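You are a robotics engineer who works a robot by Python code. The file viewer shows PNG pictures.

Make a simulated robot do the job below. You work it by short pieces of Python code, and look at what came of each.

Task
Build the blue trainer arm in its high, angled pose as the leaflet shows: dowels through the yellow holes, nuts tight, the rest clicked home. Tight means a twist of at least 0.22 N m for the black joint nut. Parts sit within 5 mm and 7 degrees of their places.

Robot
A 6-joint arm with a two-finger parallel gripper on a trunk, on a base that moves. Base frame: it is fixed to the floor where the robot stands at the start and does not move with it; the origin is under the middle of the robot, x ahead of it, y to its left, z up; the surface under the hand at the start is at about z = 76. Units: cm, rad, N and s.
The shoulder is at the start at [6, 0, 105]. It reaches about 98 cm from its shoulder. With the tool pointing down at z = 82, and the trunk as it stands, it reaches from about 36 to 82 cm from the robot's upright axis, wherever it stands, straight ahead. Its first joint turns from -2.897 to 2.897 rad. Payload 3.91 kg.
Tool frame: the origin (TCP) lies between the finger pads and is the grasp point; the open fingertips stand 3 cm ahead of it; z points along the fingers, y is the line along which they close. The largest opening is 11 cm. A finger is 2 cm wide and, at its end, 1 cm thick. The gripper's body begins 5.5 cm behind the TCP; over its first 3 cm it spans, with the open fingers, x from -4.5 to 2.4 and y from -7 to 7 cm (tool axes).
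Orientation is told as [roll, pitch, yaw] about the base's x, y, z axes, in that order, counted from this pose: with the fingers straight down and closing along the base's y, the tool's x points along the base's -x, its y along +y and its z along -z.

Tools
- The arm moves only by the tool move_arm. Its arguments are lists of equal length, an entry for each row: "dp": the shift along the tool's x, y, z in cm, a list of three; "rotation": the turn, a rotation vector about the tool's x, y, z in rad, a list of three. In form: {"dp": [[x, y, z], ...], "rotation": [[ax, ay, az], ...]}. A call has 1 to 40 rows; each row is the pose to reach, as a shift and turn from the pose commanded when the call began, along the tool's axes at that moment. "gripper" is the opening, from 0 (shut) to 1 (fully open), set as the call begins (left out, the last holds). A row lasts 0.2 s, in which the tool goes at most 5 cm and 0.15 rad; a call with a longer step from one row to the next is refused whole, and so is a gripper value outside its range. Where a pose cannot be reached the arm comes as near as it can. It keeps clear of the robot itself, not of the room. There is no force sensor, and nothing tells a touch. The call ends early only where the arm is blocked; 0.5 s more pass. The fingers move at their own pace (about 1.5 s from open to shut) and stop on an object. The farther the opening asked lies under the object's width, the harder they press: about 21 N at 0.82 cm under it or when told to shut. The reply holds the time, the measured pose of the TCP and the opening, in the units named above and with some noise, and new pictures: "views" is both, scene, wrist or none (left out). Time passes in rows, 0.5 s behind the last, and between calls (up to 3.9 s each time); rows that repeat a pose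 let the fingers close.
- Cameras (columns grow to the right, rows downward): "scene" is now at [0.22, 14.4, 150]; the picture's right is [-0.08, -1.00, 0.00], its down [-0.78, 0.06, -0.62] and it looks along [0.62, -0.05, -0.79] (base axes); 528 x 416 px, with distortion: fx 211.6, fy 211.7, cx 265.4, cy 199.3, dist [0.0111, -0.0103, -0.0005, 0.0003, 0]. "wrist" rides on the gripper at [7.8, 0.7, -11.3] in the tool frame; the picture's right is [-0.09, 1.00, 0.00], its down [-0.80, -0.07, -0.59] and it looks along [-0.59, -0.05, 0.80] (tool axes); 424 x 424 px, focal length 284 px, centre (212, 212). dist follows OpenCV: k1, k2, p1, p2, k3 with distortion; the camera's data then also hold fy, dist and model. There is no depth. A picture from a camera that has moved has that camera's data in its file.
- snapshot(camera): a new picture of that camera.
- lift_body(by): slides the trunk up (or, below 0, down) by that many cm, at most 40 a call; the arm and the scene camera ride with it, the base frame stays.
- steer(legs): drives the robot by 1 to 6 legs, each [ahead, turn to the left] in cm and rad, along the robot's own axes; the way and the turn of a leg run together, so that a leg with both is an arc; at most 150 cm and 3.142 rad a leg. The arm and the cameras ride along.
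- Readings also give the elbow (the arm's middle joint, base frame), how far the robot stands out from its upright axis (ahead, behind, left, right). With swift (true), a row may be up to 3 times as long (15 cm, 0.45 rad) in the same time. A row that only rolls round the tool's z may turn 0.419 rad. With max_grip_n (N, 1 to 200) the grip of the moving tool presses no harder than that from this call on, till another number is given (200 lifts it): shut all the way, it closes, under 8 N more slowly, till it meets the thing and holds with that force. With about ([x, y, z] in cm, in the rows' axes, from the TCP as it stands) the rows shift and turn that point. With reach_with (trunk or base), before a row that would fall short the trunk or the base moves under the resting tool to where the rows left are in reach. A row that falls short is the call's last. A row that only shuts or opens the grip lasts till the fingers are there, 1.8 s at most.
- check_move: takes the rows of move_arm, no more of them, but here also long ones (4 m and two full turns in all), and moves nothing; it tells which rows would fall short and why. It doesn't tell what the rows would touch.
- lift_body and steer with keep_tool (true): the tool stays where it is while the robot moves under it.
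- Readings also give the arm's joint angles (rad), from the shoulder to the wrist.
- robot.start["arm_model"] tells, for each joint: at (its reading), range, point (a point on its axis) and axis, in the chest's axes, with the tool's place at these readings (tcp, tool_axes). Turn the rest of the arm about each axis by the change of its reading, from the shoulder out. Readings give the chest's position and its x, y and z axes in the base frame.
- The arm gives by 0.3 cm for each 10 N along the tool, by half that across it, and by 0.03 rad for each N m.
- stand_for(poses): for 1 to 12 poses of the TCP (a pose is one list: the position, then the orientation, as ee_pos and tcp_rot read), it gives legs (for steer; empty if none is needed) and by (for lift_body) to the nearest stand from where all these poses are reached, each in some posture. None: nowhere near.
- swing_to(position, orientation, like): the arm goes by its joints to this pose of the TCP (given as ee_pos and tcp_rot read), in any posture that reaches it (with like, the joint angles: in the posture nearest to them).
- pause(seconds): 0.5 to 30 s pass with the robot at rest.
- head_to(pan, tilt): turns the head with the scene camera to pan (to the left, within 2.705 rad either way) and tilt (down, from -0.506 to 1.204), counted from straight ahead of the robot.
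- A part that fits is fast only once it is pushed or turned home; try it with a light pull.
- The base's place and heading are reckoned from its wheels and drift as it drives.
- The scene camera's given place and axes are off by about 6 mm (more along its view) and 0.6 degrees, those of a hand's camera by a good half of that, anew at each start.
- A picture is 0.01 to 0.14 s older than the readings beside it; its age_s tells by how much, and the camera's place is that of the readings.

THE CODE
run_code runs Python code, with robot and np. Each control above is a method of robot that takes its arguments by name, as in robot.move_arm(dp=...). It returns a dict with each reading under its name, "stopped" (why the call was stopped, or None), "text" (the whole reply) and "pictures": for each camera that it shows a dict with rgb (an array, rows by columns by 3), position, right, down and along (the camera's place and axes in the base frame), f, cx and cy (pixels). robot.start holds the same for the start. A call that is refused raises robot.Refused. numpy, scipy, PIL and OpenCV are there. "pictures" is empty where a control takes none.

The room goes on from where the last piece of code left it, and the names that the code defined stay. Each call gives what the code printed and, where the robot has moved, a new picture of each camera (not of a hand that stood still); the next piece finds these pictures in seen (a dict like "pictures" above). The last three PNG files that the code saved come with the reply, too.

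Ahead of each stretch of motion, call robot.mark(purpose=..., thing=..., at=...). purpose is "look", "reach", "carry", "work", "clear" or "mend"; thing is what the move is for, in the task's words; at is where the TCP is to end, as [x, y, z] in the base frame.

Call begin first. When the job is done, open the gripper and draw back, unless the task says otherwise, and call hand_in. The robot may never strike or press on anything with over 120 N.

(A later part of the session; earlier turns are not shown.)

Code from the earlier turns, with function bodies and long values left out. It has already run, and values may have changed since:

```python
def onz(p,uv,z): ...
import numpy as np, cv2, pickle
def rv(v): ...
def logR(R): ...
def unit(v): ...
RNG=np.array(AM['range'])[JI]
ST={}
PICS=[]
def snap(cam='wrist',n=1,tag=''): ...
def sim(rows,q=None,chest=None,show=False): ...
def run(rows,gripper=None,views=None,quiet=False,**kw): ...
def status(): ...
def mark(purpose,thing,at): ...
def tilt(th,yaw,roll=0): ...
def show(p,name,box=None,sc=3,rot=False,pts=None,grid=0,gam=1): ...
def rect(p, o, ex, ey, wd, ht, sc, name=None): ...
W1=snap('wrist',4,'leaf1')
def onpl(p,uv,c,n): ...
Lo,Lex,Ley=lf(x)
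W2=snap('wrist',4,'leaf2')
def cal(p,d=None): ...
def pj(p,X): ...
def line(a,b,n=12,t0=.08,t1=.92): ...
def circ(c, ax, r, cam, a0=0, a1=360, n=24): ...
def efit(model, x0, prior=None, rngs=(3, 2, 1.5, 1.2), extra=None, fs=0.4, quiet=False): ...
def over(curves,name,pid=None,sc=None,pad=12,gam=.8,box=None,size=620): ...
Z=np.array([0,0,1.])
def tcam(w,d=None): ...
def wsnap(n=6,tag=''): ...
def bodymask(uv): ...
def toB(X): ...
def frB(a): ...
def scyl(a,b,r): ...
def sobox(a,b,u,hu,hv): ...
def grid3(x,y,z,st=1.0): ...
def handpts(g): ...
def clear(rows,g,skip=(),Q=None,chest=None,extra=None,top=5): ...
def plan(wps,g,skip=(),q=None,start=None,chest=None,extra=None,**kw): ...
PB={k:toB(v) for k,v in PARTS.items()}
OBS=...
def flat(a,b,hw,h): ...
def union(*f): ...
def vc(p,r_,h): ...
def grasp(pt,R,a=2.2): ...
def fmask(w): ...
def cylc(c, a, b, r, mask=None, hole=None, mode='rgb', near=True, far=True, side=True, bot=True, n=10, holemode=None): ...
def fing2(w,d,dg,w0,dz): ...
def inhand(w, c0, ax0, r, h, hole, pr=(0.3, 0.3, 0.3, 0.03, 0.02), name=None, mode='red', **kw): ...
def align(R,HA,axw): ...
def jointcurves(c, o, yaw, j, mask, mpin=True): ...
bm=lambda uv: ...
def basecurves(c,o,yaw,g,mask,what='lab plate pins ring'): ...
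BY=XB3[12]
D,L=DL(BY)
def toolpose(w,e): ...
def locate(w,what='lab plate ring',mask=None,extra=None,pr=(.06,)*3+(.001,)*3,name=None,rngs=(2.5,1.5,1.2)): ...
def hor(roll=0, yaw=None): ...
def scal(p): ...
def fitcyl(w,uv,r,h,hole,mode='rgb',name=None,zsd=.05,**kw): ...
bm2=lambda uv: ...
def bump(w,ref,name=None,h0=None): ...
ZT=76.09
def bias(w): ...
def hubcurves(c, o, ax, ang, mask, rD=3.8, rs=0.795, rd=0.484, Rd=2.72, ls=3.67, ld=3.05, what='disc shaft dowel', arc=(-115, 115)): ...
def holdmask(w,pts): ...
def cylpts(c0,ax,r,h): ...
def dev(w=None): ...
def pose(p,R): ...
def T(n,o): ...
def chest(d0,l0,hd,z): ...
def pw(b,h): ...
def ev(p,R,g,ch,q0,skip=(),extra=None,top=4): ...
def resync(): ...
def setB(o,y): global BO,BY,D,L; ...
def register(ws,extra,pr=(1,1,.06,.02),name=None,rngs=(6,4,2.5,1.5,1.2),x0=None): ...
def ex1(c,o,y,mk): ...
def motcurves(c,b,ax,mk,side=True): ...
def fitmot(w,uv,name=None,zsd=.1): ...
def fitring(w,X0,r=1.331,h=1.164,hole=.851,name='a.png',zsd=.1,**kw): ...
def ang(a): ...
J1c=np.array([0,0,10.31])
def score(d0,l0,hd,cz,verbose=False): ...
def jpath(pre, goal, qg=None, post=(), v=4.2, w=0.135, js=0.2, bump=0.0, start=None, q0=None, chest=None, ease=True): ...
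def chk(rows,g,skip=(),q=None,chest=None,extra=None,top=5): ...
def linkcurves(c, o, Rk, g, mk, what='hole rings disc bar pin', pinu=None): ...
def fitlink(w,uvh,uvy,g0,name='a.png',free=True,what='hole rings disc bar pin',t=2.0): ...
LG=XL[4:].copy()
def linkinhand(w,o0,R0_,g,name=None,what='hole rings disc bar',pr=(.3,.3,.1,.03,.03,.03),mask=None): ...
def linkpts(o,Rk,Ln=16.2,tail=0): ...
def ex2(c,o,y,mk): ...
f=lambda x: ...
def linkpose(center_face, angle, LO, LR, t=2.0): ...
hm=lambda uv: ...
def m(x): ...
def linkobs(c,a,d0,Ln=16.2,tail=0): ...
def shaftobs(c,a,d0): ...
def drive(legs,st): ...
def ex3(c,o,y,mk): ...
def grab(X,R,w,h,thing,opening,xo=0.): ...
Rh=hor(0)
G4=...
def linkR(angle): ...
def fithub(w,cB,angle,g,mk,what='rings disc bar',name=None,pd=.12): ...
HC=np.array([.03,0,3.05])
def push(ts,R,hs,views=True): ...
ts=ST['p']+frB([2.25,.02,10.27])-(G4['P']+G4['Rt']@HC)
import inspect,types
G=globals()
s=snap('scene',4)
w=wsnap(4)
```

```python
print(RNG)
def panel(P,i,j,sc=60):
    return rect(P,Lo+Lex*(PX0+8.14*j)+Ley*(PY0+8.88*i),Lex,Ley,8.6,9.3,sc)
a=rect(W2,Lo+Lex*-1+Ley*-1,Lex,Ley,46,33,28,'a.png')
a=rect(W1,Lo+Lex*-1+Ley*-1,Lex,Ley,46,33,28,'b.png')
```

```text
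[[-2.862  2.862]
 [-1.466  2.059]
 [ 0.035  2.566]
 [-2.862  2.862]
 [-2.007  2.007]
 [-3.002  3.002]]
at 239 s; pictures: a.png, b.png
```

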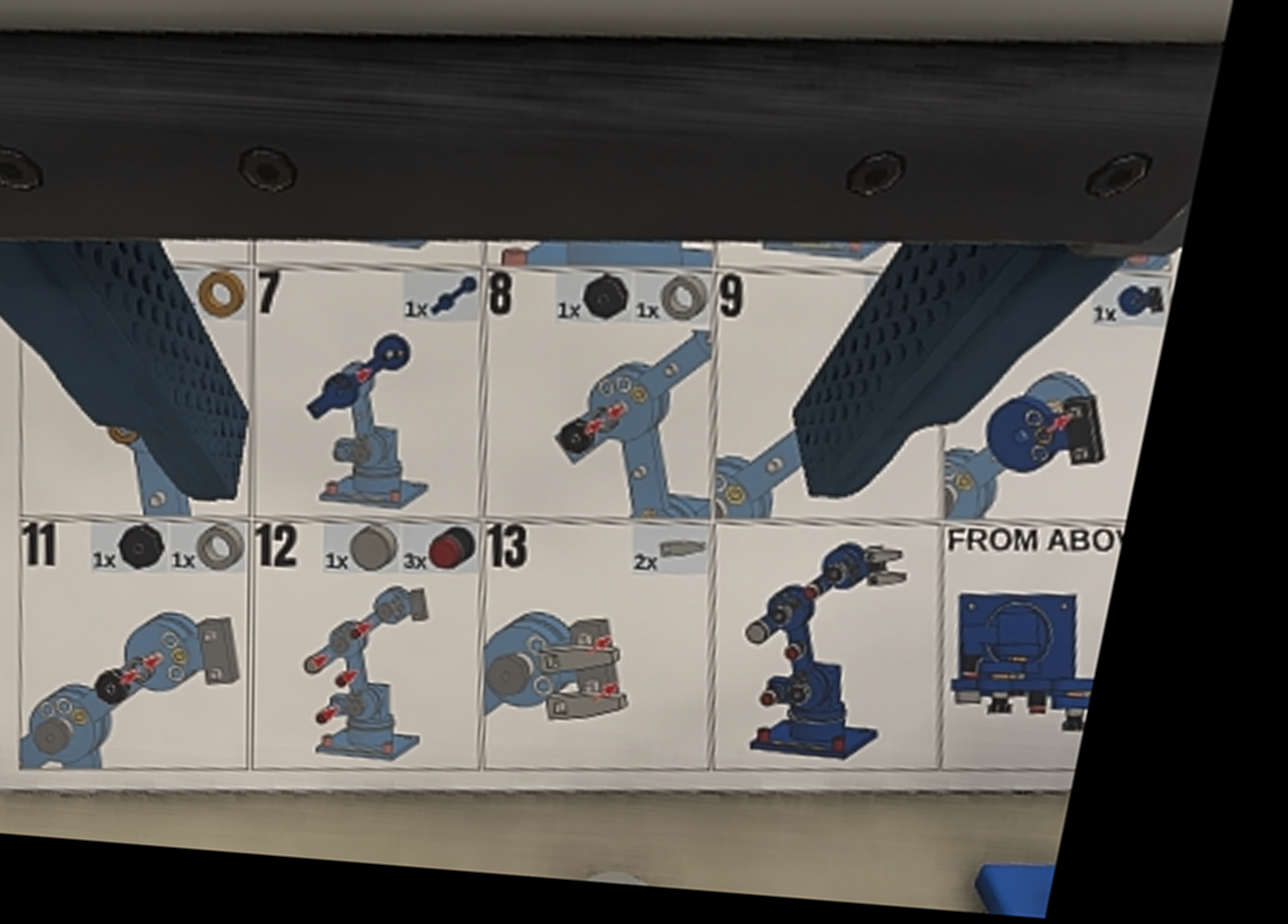

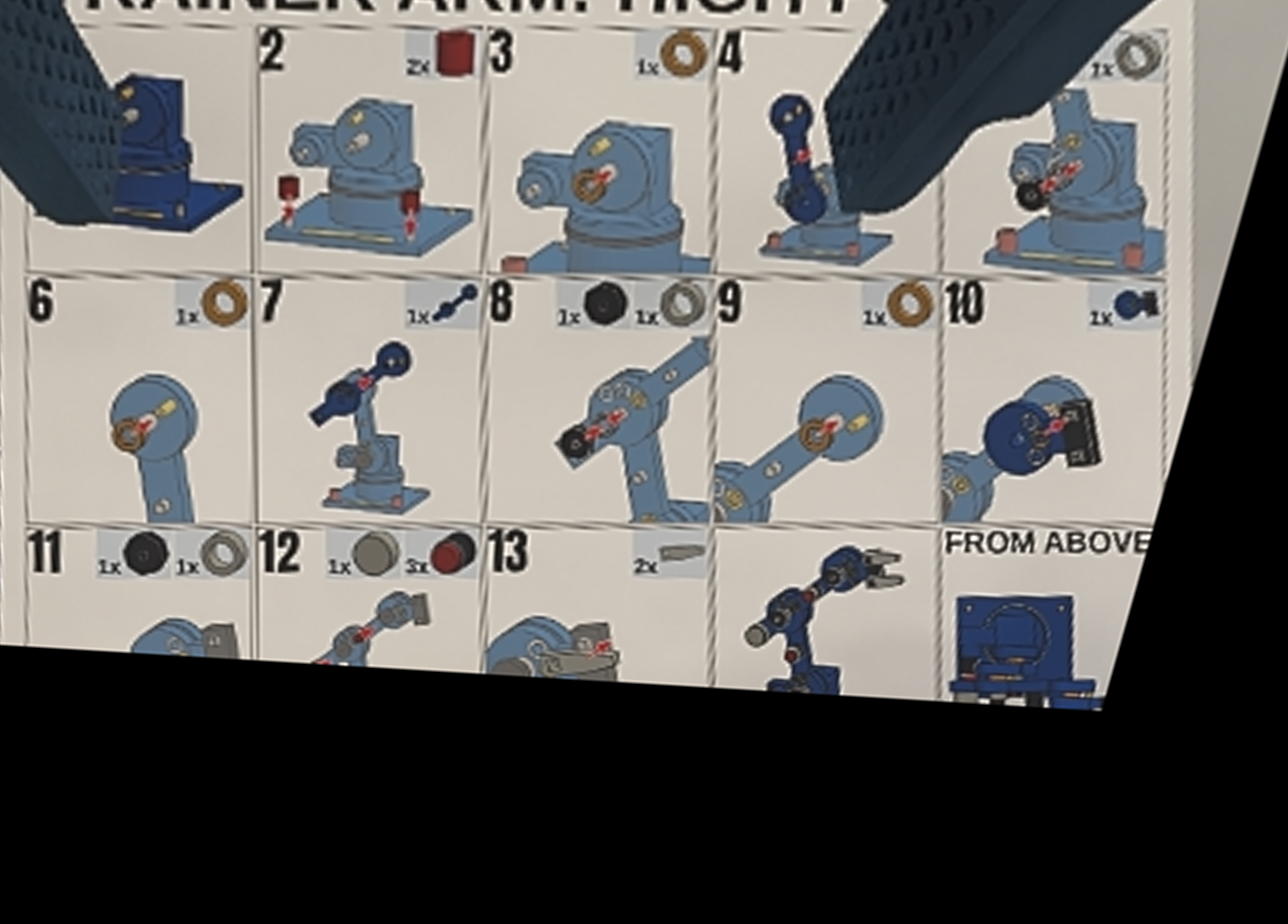

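```python
OBS['sp1']=scyl([1.0,0,10.3],[2.2,0,10.3],1.35)
pn=pw(PB['nutA'],3.06+4.0)
az=np.arctan2(*(pn-ST['cp'])[1::-1]);print('az',az,BY)
for yaw in (BY-.1,BY+.4):
    Rp=tilt(0,yaw)
    rows=jpath([(ts-4*D,Rh)],(pn+3*Z,Rp),[0,.5,1.5,0,1.2,0],post=[(pn,Rp)],bump=2.,start=(ts-.12*D,Rh))
    chk(rows,5.5,skip=('sp1','shaft','stud','link1','dowel','wash1','disc'))
# the nut in the last wrist pictures
for p in PICS[-40:]:
    if p['cam']=='wrist':
        uv=pj(cal(p),[pw(PB['nutA'],2.3)])[0]
        if 0<uv[0]<424 and 0<uv[1]<240:print(p['id'],p['tag'],uv,np.linalg.norm(p['position']-pw(PB['nutA'],2.3)))
```

```text
az 0.07035001395106398 0.22259586513547436
n 26 err 0.0 q [ 0.18  0.4   1.53 -0.    1.22 -0.07] step [0.05 0.03 0.04 0.1  0.04 0.03] marg 0.43 2 minJ6 1.14 
    [(-1.1, 'shaft2', 'arm', 16), (1.8, 'nutA*', 'tip', 25), (3.1, 'boss*', 'tip', 9), (3.4, 'bracket*', 'tip', 10), (3.4, 'mpin*', 'tip', 8)]
n 29 err 0.0 q [ 0.18  0.4   1.53 -0.    1.22 -0.57] step [0.05 0.03 0.03 0.09 0.04 0.05] marg 0.43 2 minJ6 1.14 
    [(-1.1, 'shaft2', 'arm', 18), (1.8, 'nutA*', 'tip', 28), (3.5, 'boss*', 'tip', 9), (3.8, 'boss', 'body', 20), (3.8, 'mpin*', 'tip', 9)]
70 resync [406.673 108.392] 41.58758400355591
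at 239 s; pictures: none, as the robot has not moved
```

```python
Rp=tilt(0,BY-.05)
for b in (-5,-8):
    rows=jpath([(ts-5*D,Rh)],(pn+2*Z-1*D,Rp),[0,.5,1.5,0,1.2,0],post=[(pn,Rp)],bump=b*D+2*L,start=(ts-.12*D,Rh))
    chk(rows,5.5,skip=('sp1','shaft','stud','dowel','wash1','disc'))
```

```text
n 27 err 0.0 q [ 0.18  0.4   1.53 -0.    1.22 -0.12] step [0.06 0.04 0.06 0.12 0.04 0.04] marg 0.39 2 minJ6 1.14 
    [(1.8, 'link1*', 'tip', 0), (1.8, 'nutA*', 'tip', 26), (2.8, 'shaft2', 'arm', 17), (3.8, 'link1', 'arm', 19), (3.9, 'table*', 'tip', 26)]
n 27 err 0.0 q [ 0.18  0.4   1.53 -0.    1.22 -0.12] step [0.06 0.04 0.06 0.13 0.04 0.04] marg 0.37 2 minJ6 1.14 
    [(1.8, 'link1*', 'tip', 0), (1.8, 'nutA*', 'tip', 26), (3.0, 'fore*', 'finger', 12), (3.9, 'table*', 'tip', 26), (4.1, 'fore', 'body', 12)]
at 239 s; pictures: none, as the robot has not moved
```

```python
mark('clear','grey spacer',ts-5*D)
run([(ts-.1*D,Rh)],quiet=True)
run([(ts-.1*D,Rh)],gripper=.5,quiet=True)
w=wsnap(4,'sp1 released');show(w,'b.png',(120,70,310,260),4,gam=.8)
rows=jpath([(ts-5*D,Rh)],(pn+2*Z-1*D,Rp),[0,.5,1.5,0,1.2,0],post=[(pn,Rp)],bump=-6.5*D+2*L)
ok,c=chk(rows,5.5,skip=('sp1','shaft','stud','dowel','wash1','disc'));assert ok and c>1
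mark('reach','black joint nut',pn)
run(rows,gripper=.6)
w=wsnap(8,'nutA pre');uv=pj(cal(w),[pw(PB['nutA'],1.2)])[0];print(uv)
show(w,'a.png',(uv[0]-60,uv[1]-60,uv[0]+60,uv[1]+60),8,gam=.55,grid=10)
```

```text
n 27 err 0.0 q [ 0.18  0.4   1.53 -0.    1.22 -0.12] step [0.06 0.04 0.06 0.12 0.04 0.04] marg 0.38 2 minJ6 1.14 
    [(1.8, 'link1*', 'tip', 0), (1.8, 'nutA*', 'tip', 26), (3.5, 'shaft2', 'arm', 18), (3.9, 'table*', 'tip', 26), (4.1, 'fore', 'body', 11)]
t 245.9 tcp [63.14 15.24 83.03] err(tool) [0.101 0.057 0.12 ] rerr [-0.    -0.002 -0.003] gap 6.64 q [ 0.178  0.394  1.536  0.     1.211 -0.12 ]
[212.962 146.408]
at 246 s; pictures: scene, wrist, b.png, a.png
```

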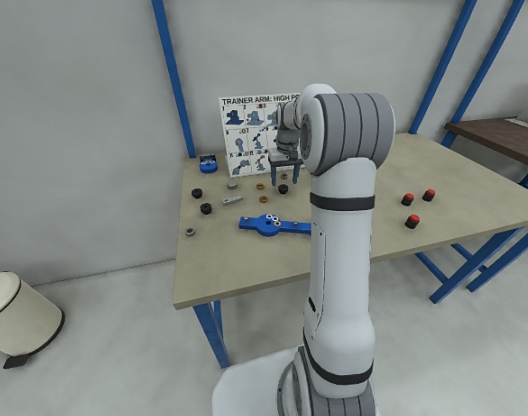

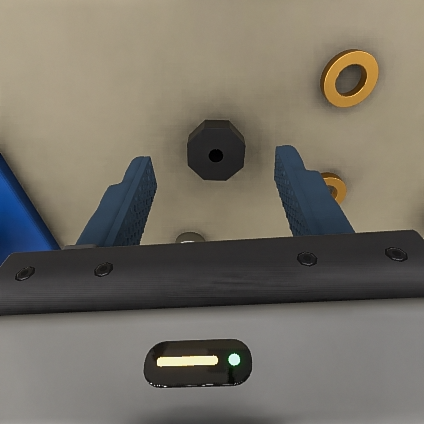

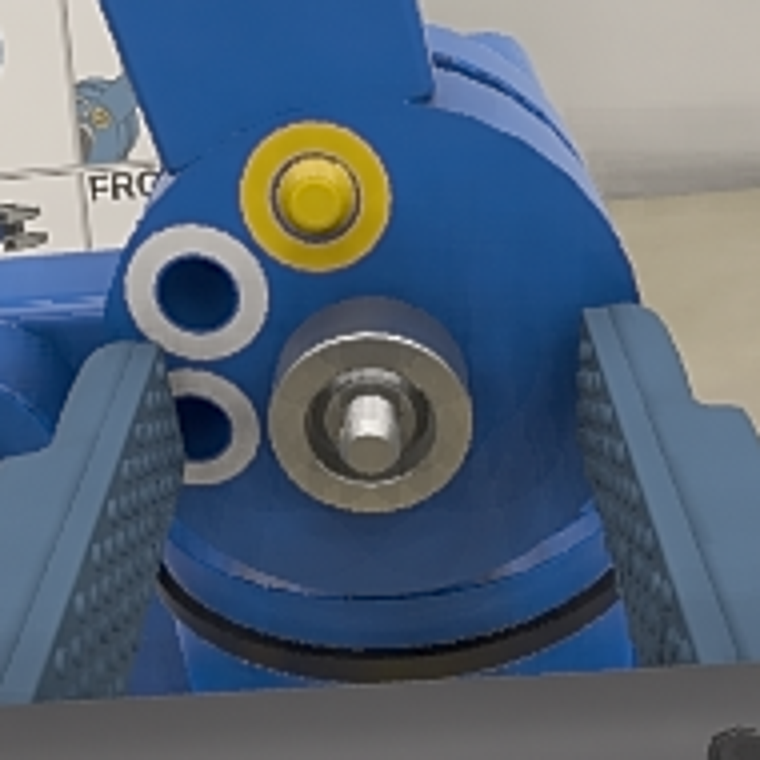

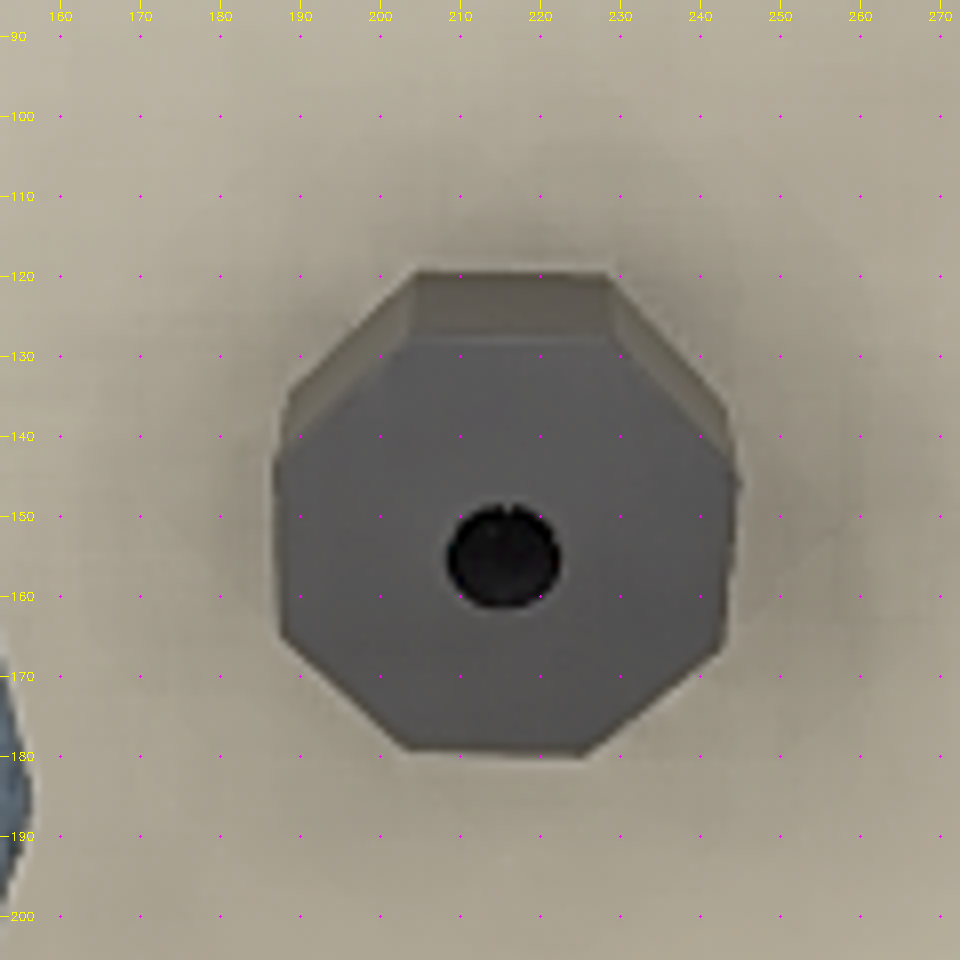

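```python
def nutcurves(c,top,Rn,af,hk,rh,mk,side=True,hole=True):
    # top: centre of the outer face; Rn columns: normal of a flat, second, outward axis; af across flats; hk knob thickness
    u,v,n=Rn.T;Rc=af/2/np.cos(np.pi/8);V=[top+Rc*(np.cos(a)*u+np.sin(a)*v) for a in np.pi/8+np.arange(9)*np.pi/4];out=[]
    for i in range(8):
        nn=unit((V[i]+V[i+1])/2-top);vis=nn@unit(c['position']-(V[i]+V[i+1])/2)
        if vis<-.02 or vis>.2:out.append((c,line(V[i],V[i+1],7,.15,.85),'rgb',mk))
        if vis>.2 and side:out.append((c,line(V[i]-hk*n,V[i+1]-hk*n,7,.15,.85),'rgb',mk))
    if hole:out.append((c,circ(top,n,rh,c,0,360,16),'rgb',mk))
    return out
def fitnut(w,uv,a0,g,free=False,name='a.png',hsd=.001):
    c=cal(w);X=onz(c,uv,ZT+g[3]);mk=fmask(w)
    f=lambda x:nutcurves(c,x[:3],rv([0,0,x[3]]),x[4],x[5],x[6],mk)
    x=efit(f,np.r_[X,a0,g[:3]],[1,1,hsd,.3]+([.3,.3,.1] if free else [1e-4]*3),rngs=(4,3,2,1.5,1.2))
    if name:over(f(x),name,pad=15,gam=.6)
    return x
wn=w
xn=fitnut(wn,(215.5,155),BY-.05-.09,[3.8,1.3,.45,2.3],True)
print(toB(xn[:3]),xn[3]-BY)
cand=[]
for p in PICS:
    if p['cam']=='wrist' and 'P' in p:
        uv=pj(cal(p),[xn[:3]])[0]
        if 0<uv[0]<424 and 0<uv[1]<240:print(p['id'],p['tag'],uv,np.linalg.norm(p['position']-xn[:3]))
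```

```text
Traceback (most recent call last):
  File "code113", line 17, in <module>
    xn=fitnut(wn,(215.5,155),BY-.05-.09,[3.8,1.3,.45,2.3],True)
  File "code113", line 13, in fitnut
    x=efit(f,np.r_[X,a0,g[:3]],[1,1,hsd,.3]+([.3,.3,.1] if free else [1e-4]*3),rngs=(4,3,2,1.5,1.2))
ValueError: operands could not be broadcast together with shapes (16,2) (7,2)
at 246 s; pictures: none, as the robot has not moved
```

```python
def nutvis(c,top,Rn,af):
    u,v,n=Rn.T;o=[]
    for i in range(8):
        nn=np.cos((i+1)*np.pi/4)*u+np.sin((i+1)*np.pi/4)*v;o.append(nn@unit(c['position']-top-af/2*nn))
    return o
def nutcurves(c,top,Rn,af,hk,rh,mk,VIS,side=True,hole=True):
    u,v,n=Rn.T;Rc=af/2/np.cos(np.pi/8);V=[top+Rc*(np.cos(a)*u+np.sin(a)*v) for a in np.pi/8+np.arange(9)*np.pi/4];out=[]
    for i,vis in enumerate(VIS):
        if vis<-.02 or vis>.2:out.append((c,line(V[i],V[i+1],7,.15,.85),'rgb',mk))
        if vis>.2 and side:out.append((c,line(V[i]-hk*n,V[i+1]-hk*n,7,.15,.85),'rgb',mk))
    if hole:out.append((c,circ(top,n,rh,c,0,360,16),'rgb',mk))
    return out
def fitnut(w,uv,a0,g,free=False,name='a.png',hsd=.001):
    c=cal(w);X=onz(c,uv,ZT+g[3]);mk=fmask(w);VIS=nutvis(c,X,rv([0,0,a0]),g[0])
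    f=lambda x:nutcurves(c,x[:3],rv([0,0,x[3]]),x[4],x[5],x[6],mk,VIS)
    x=efit(f,np.r_[X,a0,g[:3]],[1,1,hsd,.3]+([.3,.3,.1] if free else [1e-4]*3),rngs=(4,3,2,1.5,1.2))
    if name:over(f(x),name,pad=15,gam=.6)
    return x
xn=fitnut(wn,(215.5,155),BY-.05+.05,[3.6,1.3,.45,2.3],True)
print(toB(xn[:3]),xn[3]-BY)
for p in PICS:
    if p['cam']=='wrist' and 'P' in p:
        uv=pj(cal(p),[xn[:3]])[0]
        if 0<uv[0]<424 and 0<uv[1]<240:print(p['id'],p['tag'],uv,np.linalg.norm(p['position']-xn[:3]))
```

```text
fit [63.325 15.372 78.39   0.065  3.51   1.324  0.439] 
 sd [0.005 0.005 0.001 0.011 0.008 0.032 0.007] rms 0.15 n 78 / 79
[ 3.814 24.576  1.146] -0.15718649403446466
70 resync [408.312 108.353] 41.688858293180175
78 nutA pre [215.506 155.259] 17.93443703704331
at 246 s; pictures: a.png
```

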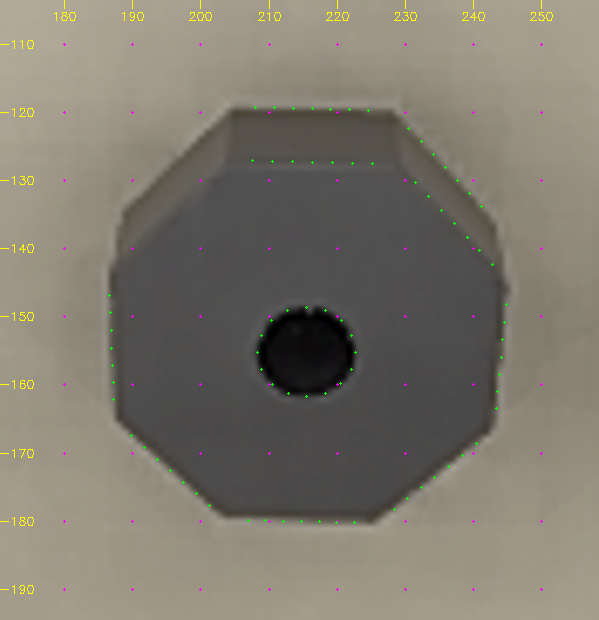

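```python
Rg=tilt(0,xn[3])
w2,c0=grab(xn,Rg,wn,3.15,'black joint nut',5.2)
print(c0)
# joint fit of both views for the height
c1,c2=cal(wn),cal(w2);m1,m2=fmask(wn),fmask(w2);V1=nutvis(c1,xn[:3],rv([0,0,xn[3]]),3.5);V2=nutvis(c2,xn[:3],rv([0,0,xn[3]]),3.5)
f=lambda x:nutcurves(c1,x[:3],rv([0,0,x[3]]),x[4],x[5],x[6],m1,V1)+nutcurves(c2,x[:3]+x[7]*w2['Rt'][:,1]+x[9]*w2['Rt'][:,0],rv([0,0,x[3]+x[8]]),x[4],x[5],x[6],bodymask,V2)
x=efit(f,np.r_[xn,0,0,0],[1,1,.4,.3,.3,.3,.1,.2,.05,.03],rngs=(4,3,2,1.5,1.2));over(f(x),'a.png',pad=15,gam=.6);print('h',x[2]-ZT)
```

```text
t 247.7 tcp [63.48 15.4  79.12] err(tool) [-0.081  0.035  0.15 ] rerr [ 0.002 -0.     0.004] gap 3.44 q [ 0.173  0.429  1.588 -0.002  1.124 -0.003]
gap 3.44 bias [ 0.011  0.053 -0.066]
[ 0.089 -0.03   3.114]
fit [63.369 15.376 78.308  0.062  3.518  1.39   0.442  0.025 -0.004 -0.089] 
 sd [0.059 0.007 0.12  0.01  0.031 0.024 0.006 0.011 0.013 0.015] rms 0.32 n 183 / 186
h 2.2179722240587694
at 248 s; pictures: scene, wrist, a.png
```

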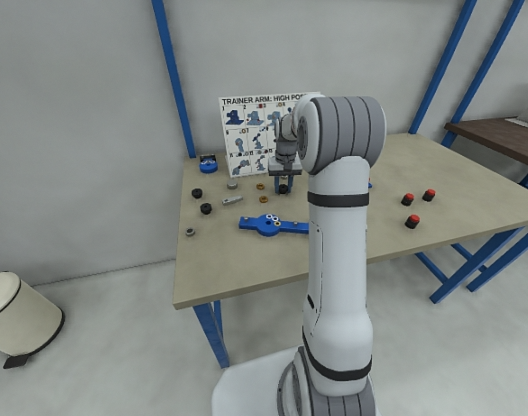

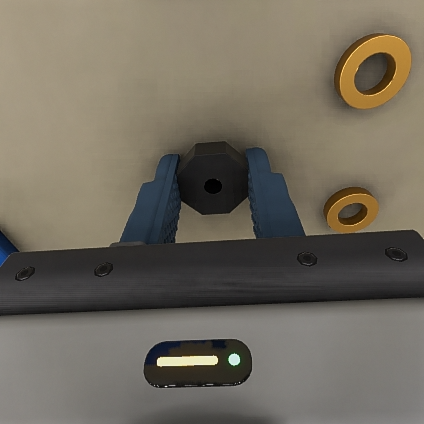

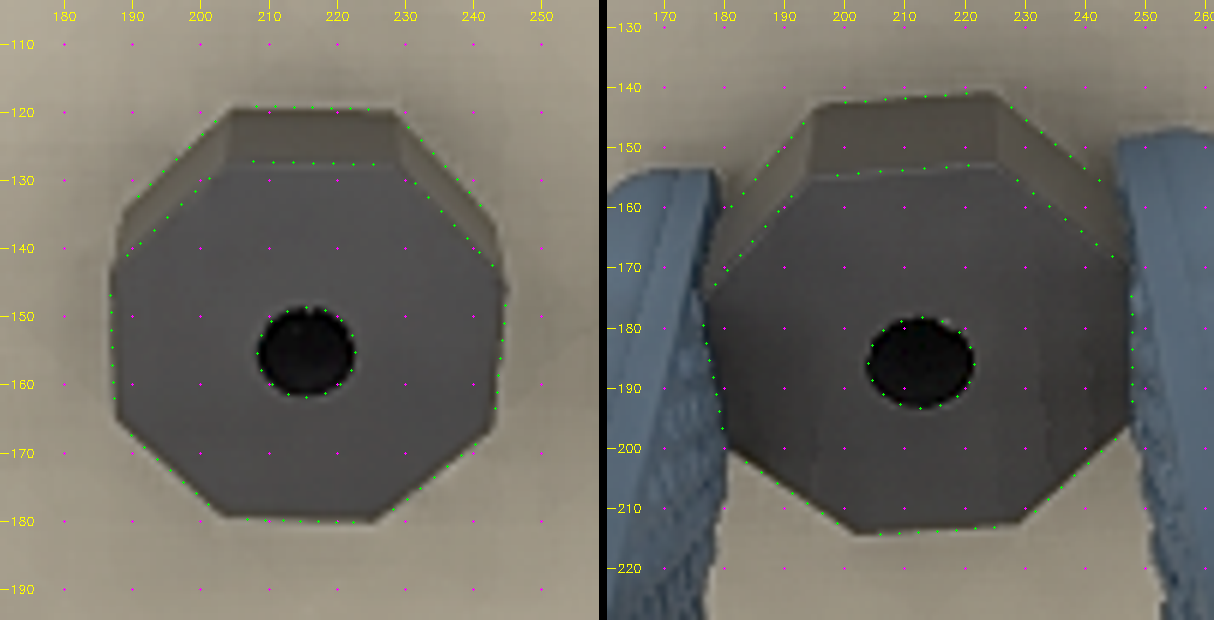

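```python
NG=[3.525,1.39,.442,2.2]
def nutinhand(w,zf,name='a.png',zsd=.04,x0=(0,0)):
    c=tcam(w);Rn0=np.diag([1.,-1,-1]);t0=np.array([x0[0],x0[1],zf-NG[3]]);V=nutvis(c,t0,Rn0,NG[0])
    f=lambda x:nutcurves(c,x[:3],rv(x[3:6])@Rn0,NG[0],NG[1],NG[2],bodymask,V)
    x=efit(f,np.r_[t0,0,0,0],[.3,.3,zsd,.005,.01,.05],rngs=(4,3,2,1.5,1.2))
    if name:over(f(x),name,pad=15,gam=.6)
    ax=rv(x[3:6])@Z;return x[:3]+NG[3]*ax,ax
print(nutinhand(w2,c0[2],zsd=1));HN,HNA=nutinhand(w2,c0[2]);print(HN,HNA)
print('spacer pose',toB(ts),'J1c',J1c)
for n in ['HC','HA','hc','ha']:
    if n in G:print(n,G[n])
# seated spacer seen after release
wr=[p for p in PICS if p['tag']=='sp1 released'][0];c=cal(wr)
print(toB(wr['P']),bias(wr))
x=fithub(wr,[2.2,0,10.3],100.7,LG,fmask(wr),what='rings',name='b.png')
```

```text
fit [-0.059 -0.009  0.905  0.001  0.019  0.005] 
 sd [0.012 0.004 0.021 0.004 0.006 0.009] rms 0.36 n 91 / 93
(array([-0.018, -0.011,  3.104]), array([ 0.019, -0.001,  1.   ]))
fit [-0.061 -0.008  0.907  0.001  0.019  0.005] 
 sd [0.011 0.004 0.019 0.004 0.006 0.009] rms 0.35 n 91 / 93
[-0.019 -0.011  3.107] [ 0.019 -0.001  1.   ]
spacer pose [-0.805  0.04  10.306] J1c [ 0.    0.   10.31]
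HC [0.03 0.   3.05]
HA [-0. -0. -1.]
[-0.957  0.033 10.255] [-0.049 -0.018 -0.05 ]
fit [ 2.082  0.051 10.247 -0.001 -0.007  0.003] 
 sd [0.049 0.01  0.02  0.009 0.011 0.003] rms 0.24 n 83 / 102
at 248 s; pictures: a.png, b.png
```

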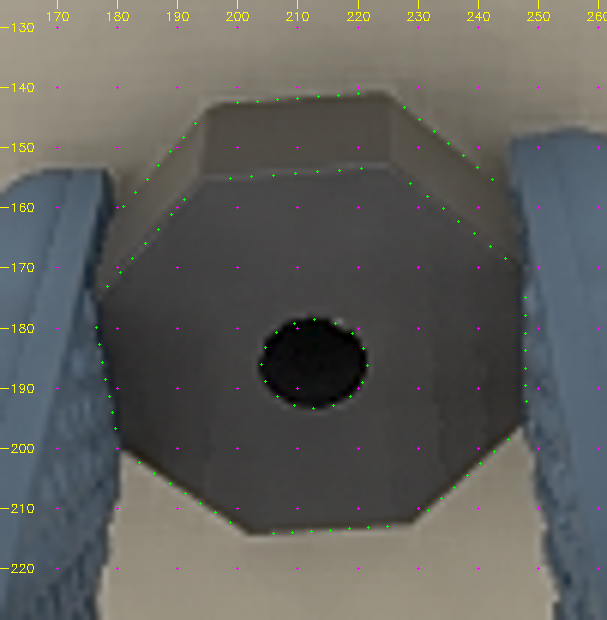

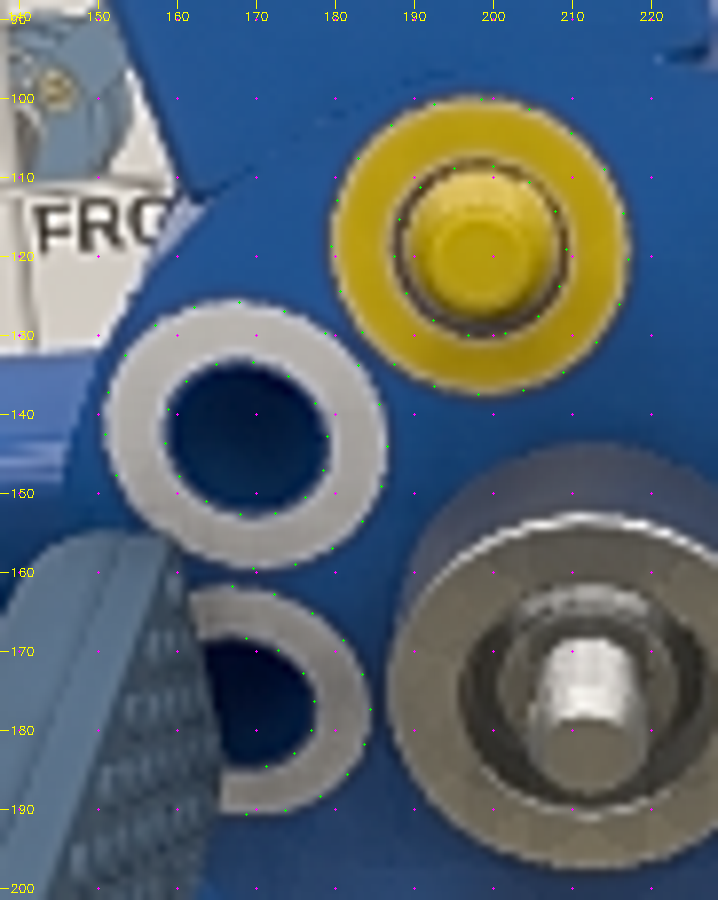

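```python
HN=np.array([-.05,-.01,3.11])
c=cal(wr)
for d in (0.1,.2,.3,.4):print(d,toB(onpl(c,(211.8,183.2),frB([d,0,0]),D)))
OBS.pop('nutA')
def nutpose(cB,d,roll):
    R=hor(roll);return frB([d,cB[1],cB[2]])-R@HN,R
JS=np.array([0,.04,10.28])
NP=np.c_[cylpts(HN,-Z,1.9,2.2),np.zeros(48)]
p0,R=nutpose(JS,-1.6,130);pa=ST['p']+4*Z
rows=jpath([(pa,ST['R'])],(p0-3*D,R),[.9,0,2.3,2.1,1.3,-1.7],post=[(p0,R)],bump=-6.5*D+2*L+2*Z)
ok,c_=chk(rows[3:],3.45,extra=NP,top=6)
q=sim(rows)['qend']
st=[nutpose(JS,.9,a) for a in np.linspace(130,-128,20)]
chk(st,3.45,q=q,top=8);chk(st,5.2,q=q,top=8)
```

```text
0.1 [ 0.1    0.083 10.282]
0.2 [ 0.2    0.089 10.222]
0.3 [ 0.3    0.096 10.162]
0.4 [ 0.4    0.102 10.102]
n 15 err 0.0 q [ 0.93  0.32  2.15  2.11  1.19 -1.71] step [0.21 0.15 0.09 0.35 0.1  0.29] marg 0.36 2 minJ6 1.12 
    [(2.4, 'stud*', 'part', 14), (2.6, 'sp1*', 'part', 14), (3.1, 'shaft*', 'part', 14), (3.5, 'dowel*', 'part', 14), (3.7, 'jawA', 'cam', 14), (3.8, 'link1*', 'part', 14)]
n 20 err 0.0 q [0.89 0.35 2.1  2.14 1.16 2.8 ] step [0.05 0.03 0.05 0.04 0.03 0.24] marg 0.21 5 minJ6 1.16 
    [(0.4, 'sp1*', 'tip', 0), (1.0, 'shaft*', 'tip', 4), (1.1, 'dowel*', 'tip', 0), (1.3, 'stud*', 'tip', 19), (1.5, 'link1*', 'tip', 19), (2.5, 'turret*', 'tip', 1), (2.8, 'table', 'body', 14), (3.1, 'jawA', 'cam', 0)]
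n 20 err 0.0 q [0.89 0.35 2.1  2.14 1.16 2.8 ] step [0.05 0.03 0.05 0.04 0.03 0.24] marg 0.21 5 minJ6 1.16 
    [(1.1, 'dowel*', 'tip', 0), (1.2, 'sp1*', 'tip', 7), (1.5, 'link1*', 'tip', 19), (1.8, 'shaft*', 'tip', 5), (2.2, 'stud*', 'tip', 19), (2.2, 'turret*', 'tip', 17), (2.8, 'table', 'body', 14), (3.1, 'jawA', 'cam', 0)]
at 248 s; pictures: none, as the robot has not moved
```

```python
JS=np.array([0,.06,10.28])
p0,R=nutpose(JS,-1.3,130)
rows=jpath([(pa,ST['R'])],(p0-3*D,R),[.9,0,2.3,2.1,1.3,-1.7],post=[(p0,R)],bump=-6.5*D+2*L+2*Z)
ok,c_=chk(rows,3.45,extra=NP,top=6);assert ok
mark('carry','black joint nut',nutpose(JS,.9,130)[0])
run(rows);w=wsnap(8,'nut standoff');print(bias(w),logR(w['cR'].T@w['Rt']))
print(nutinhand(w,3.11,None,x0=(-.05,0)))
hm=holdmask(w,cylpts(HN,-Z,1.95,2.2))
x=fithub(w,[2.1,.05,10.26],100.7,LG,hm,what='rings disc bar',name='b.png',pd=.06)
show(w,'a.png',(100,40,330,260),4,gam=.7)
```

```text
n 18 err 0.0 q [ 0.93  0.33  2.15  2.11  1.19 -1.71] step [0.09 0.05 0.06 0.16 0.05 0.13] marg 0.36 2 minJ6 1.12 
    [(1.6, 'table*', 'part', 0), (2.1, 'stud*', 'part', 17), (2.4, 'sp1*', 'part', 17), (2.8, 'shaft*', 'part', 17), (3.2, 'dowel*', 'part', 17), (3.5, 'link1*', 'part', 17)]
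t 251.8 tcp [ 60.59 -10.41  87.47] err(tool) [-0.035 -0.068 -0.136] rerr [ 0.     0.004 -0.003] gap 3.44 q [ 0.932  0.325  2.15   2.103  1.187 -1.709]
[-0.059 -0.055 -0.031] [ 0.001  0.003 -0.002]
fit [-0.026 -0.003  0.895  0.001  0.011 -0.003] 
 sd [0.012 0.005 0.02  0.004 0.006 0.01 ] rms 0.4 n 92 / 93
(array([-0.   , -0.006,  3.095]), array([ 0.011, -0.001,  1.   ]))
fit [ 2.107 -0.046 10.336 -0.001 -0.003  0.008] 
 sd [0.045 0.011 0.016 0.008 0.012 0.003] rms 0.16 n 92 / 150
at 252 s; pictures: scene, wrist, b.png, a.png
```

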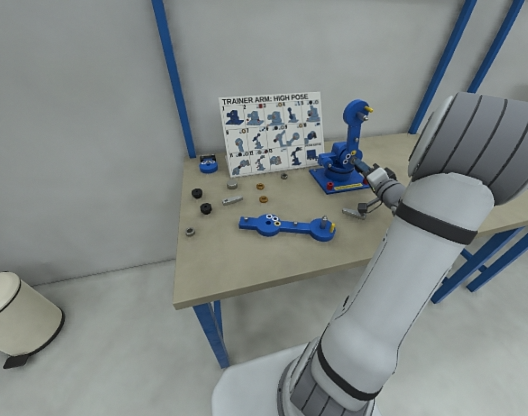

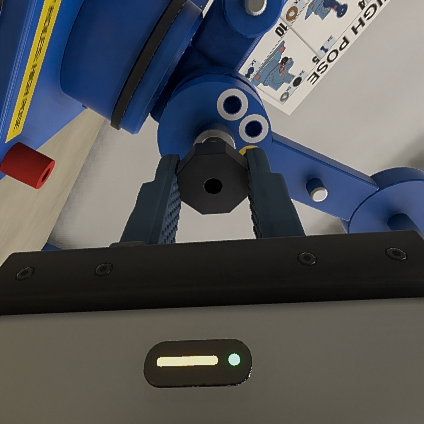

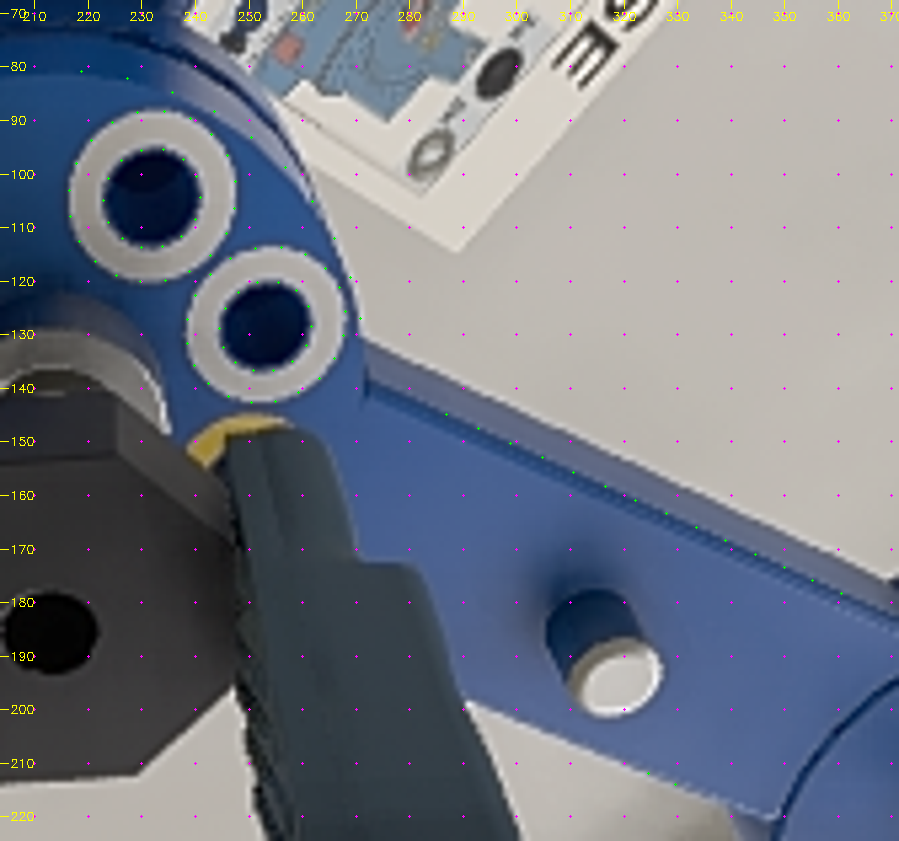

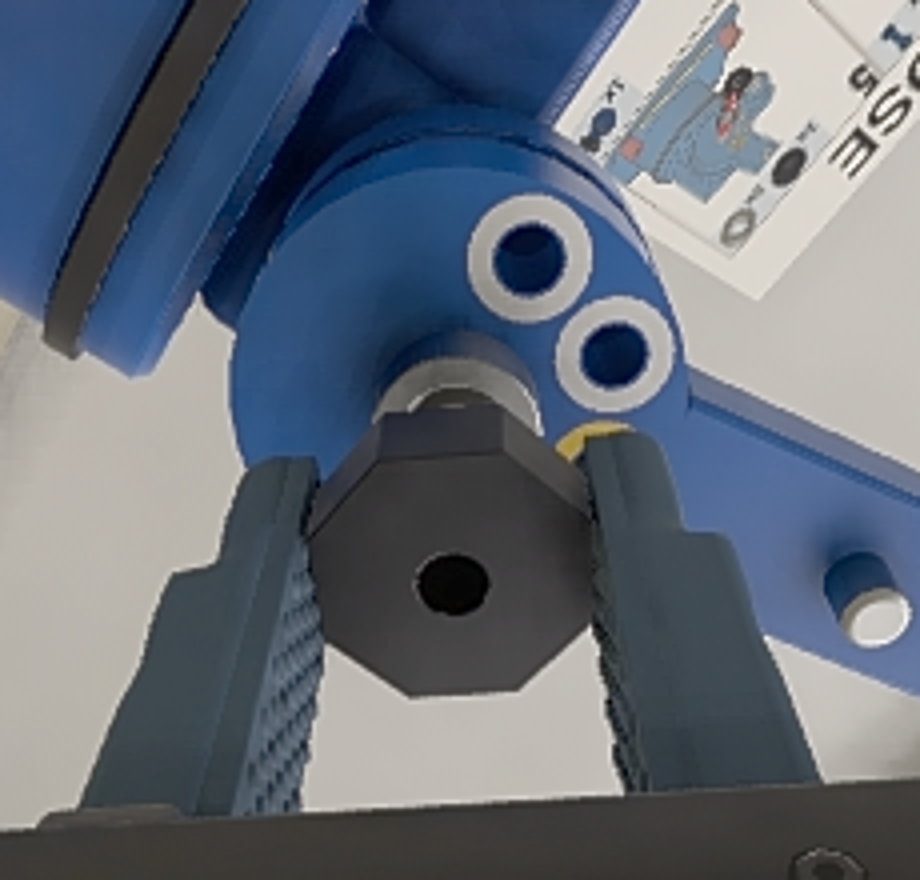

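```python
HN=np.array([.03,-.005,3.10]);JS=np.array([0,0.0,10.30]);bb=-.7*bias(w);bb-=D*(bb@D)
rows=[(nutpose(JS,d,130)[0]+bb,R) for d in(-.9,-.5,-.2,.05,.25,.4,.5)]
run(rows,quiet=True);w=wsnap(8,'nut touch');print('give',dev(w),logR(w['cR'].T@w['Rt']),'face',toB(w['P']+w['Rt']@HN))
print(nutinhand(w,3.1,None,x0=(-.03,0)))
x=fithub(w,[2.1,-.04,10.33],100.7,LG,hm,what='rings disc bar',pd=.06)
show(w,'a.png',(130,70,300,240),5,gam=.7)
```

```text
give [-0.063 -0.014 -0.212] [ 0.001  0.003 -0.001] face [ 0.288 -0.024 10.344]
fit [-0.044  0.007  0.908  0.013  0.018 -0.004] 
 sd [0.011 0.005 0.02  0.007 0.005 0.009] rms 0.3 n 92 / 93
(array([-0.005, -0.022,  3.108]), array([ 0.018, -0.013,  1.   ]))
fit [ 2.092 -0.05  10.345 -0.004 -0.004  0.009] 
 sd [0.045 0.011 0.016 0.008 0.012 0.003] rms 0.19 n 83 / 150
at 254 s; pictures: scene, wrist, a.png
```

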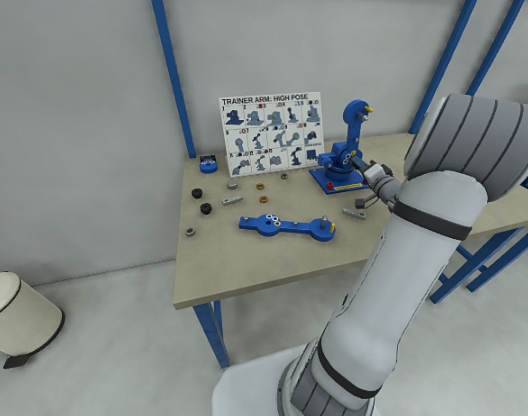

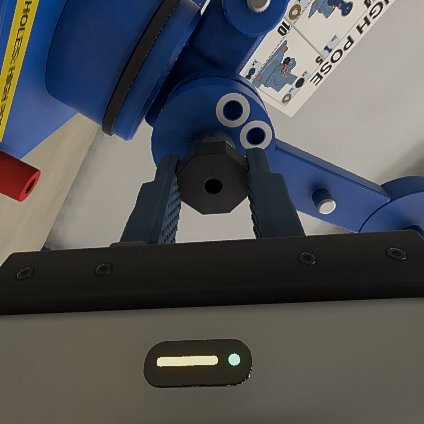

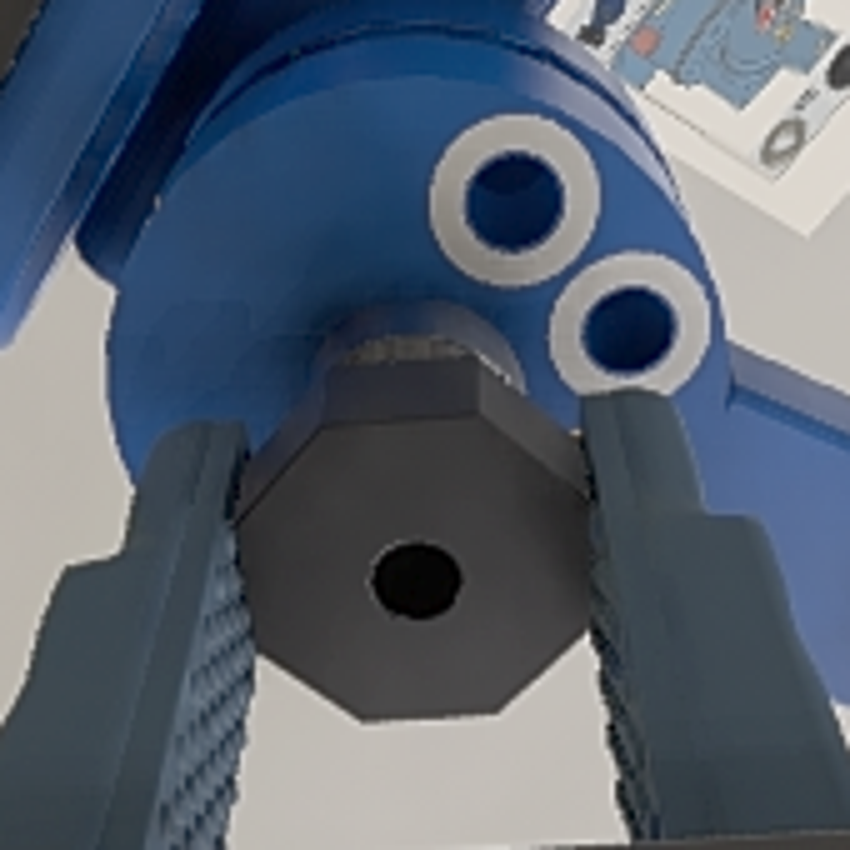

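```python
def turnrows(cB,d0,d1,a0,a1,bb,step=16):
    T=abs(a1-a0)/step
    for n in range(int(np.ceil(T)),99):
        sp=np.array([min(1,(k+1)/2.,(n-k)/2.5) for k in range(n)])
        if sp.sum()>=T:break
    return [(nutpose(cB,d0+f*(d1-d0),a0+f*(a1-a0))[0]+bb,hor(a0+f*(a1-a0))) for f in np.cumsum(sp)/sp.sum()]
def nutstate(tag,name='a.png'):
    w=wsnap(10,tag);c=tcam(w);Rn0=np.diag([1.,-1,-1]);t0=HN-[.06,0,NG[3]];V=nutvis(c,t0,Rn0,NG[0])
    f=lambda x:nutcurves(c,x[:3],rv(x[3:6])@Rn0,NG[0],NG[1],NG[2],bodymask,V)
    x=efit(f,np.r_[t0,0,0,0],[.3,.3,.1,.005,.01,.1],rngs=(4,3,2,1.5,1.2),quiet=True)
    print(tag,'give',dev(w),'rot',logR(w['cR'].T@w['Rt']).round(4),'face',toB(w['P']+w['Rt']@HN),'gap',ST['gap'],'inhand',x,'J7',ST['q'][5])
    if name:over(f(x),name,pad=40,gam=.7)
    return w
mark('work','black joint nut',nutpose(JS,.9,0)[0])
run(turnrows(JS,.5,.6,130,10,bb,step=8),max_grip_n=10,quiet=True)
w=nutstate('n1 120')
```

```text
n1 120 give [-0.008 -0.017 -0.2  ] rot [ 0.003 -0.001 -0.004] face [ 0.4    0.052 10.305] gap 3.47 inhand [-0.046 -0.012  0.911 -0.007  0.029 -0.005] J7 0.384
at 257 s; pictures: scene, wrist, a.png
```

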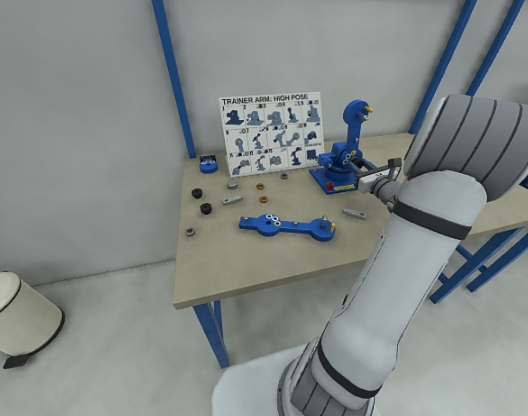

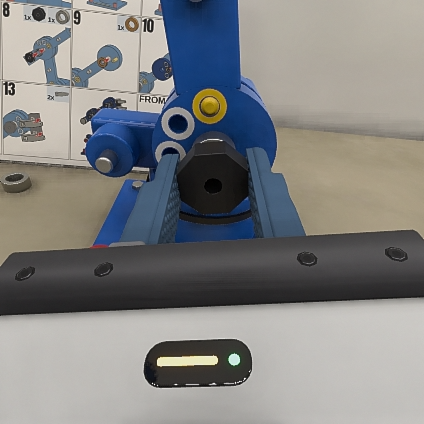

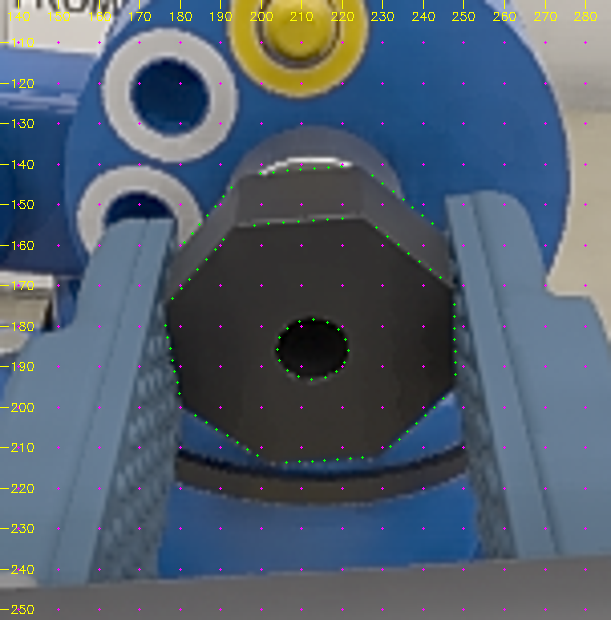

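```python
run(turnrows(JS,.6,.78,10,-127,bb,step=8),quiet=True)
w=nutstate('n1 257')
```

```text
n1 257 give [-0.022  0.093 -0.34 ] rot [-0.    -0.004 -0.006] face [ 0.44   0.113 10.269] gap 3.47 inhand [-0.054 -0.018  0.871 -0.01   0.018 -0.003] J7 2.773
at 261 s; pictures: scene, wrist, a.png
```

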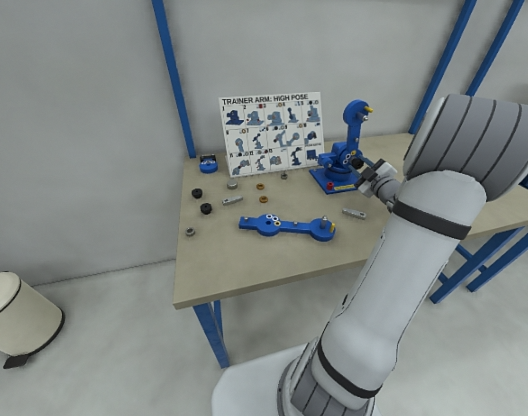

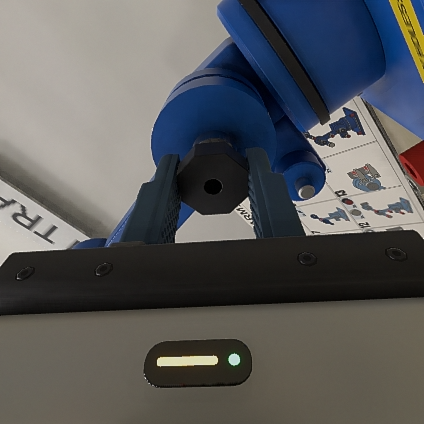

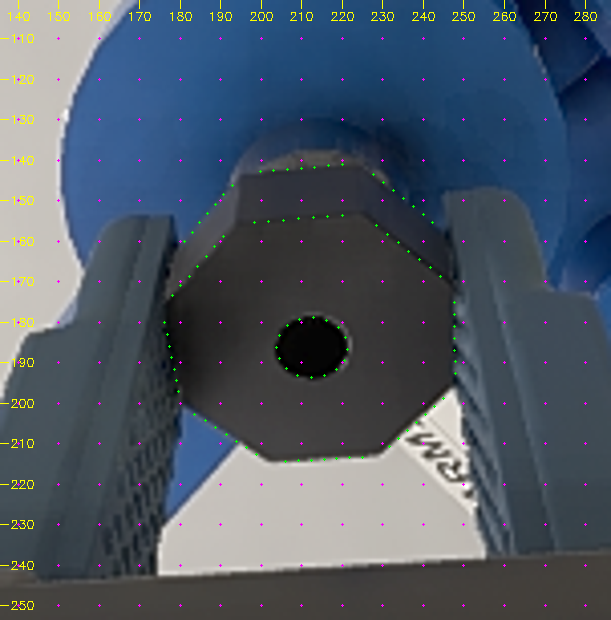

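```python
R=hor(-127)
run([(nutpose(JS,d,-127)[0]+bb,R) for d in(.55,.35,.2)],quiet=True)
w=nutstate('n1 pull')
```

```text
n1 pull give [-0.027  0.075  0.241] rot [ 0.001 -0.004 -0.006] face [ 0.441  0.105 10.289] gap 3.47 inhand [-0.053 -0.016  0.867 -0.008  0.019 -0.001] J7 2.773
at 262 s; pictures: scene, wrist, a.png
```

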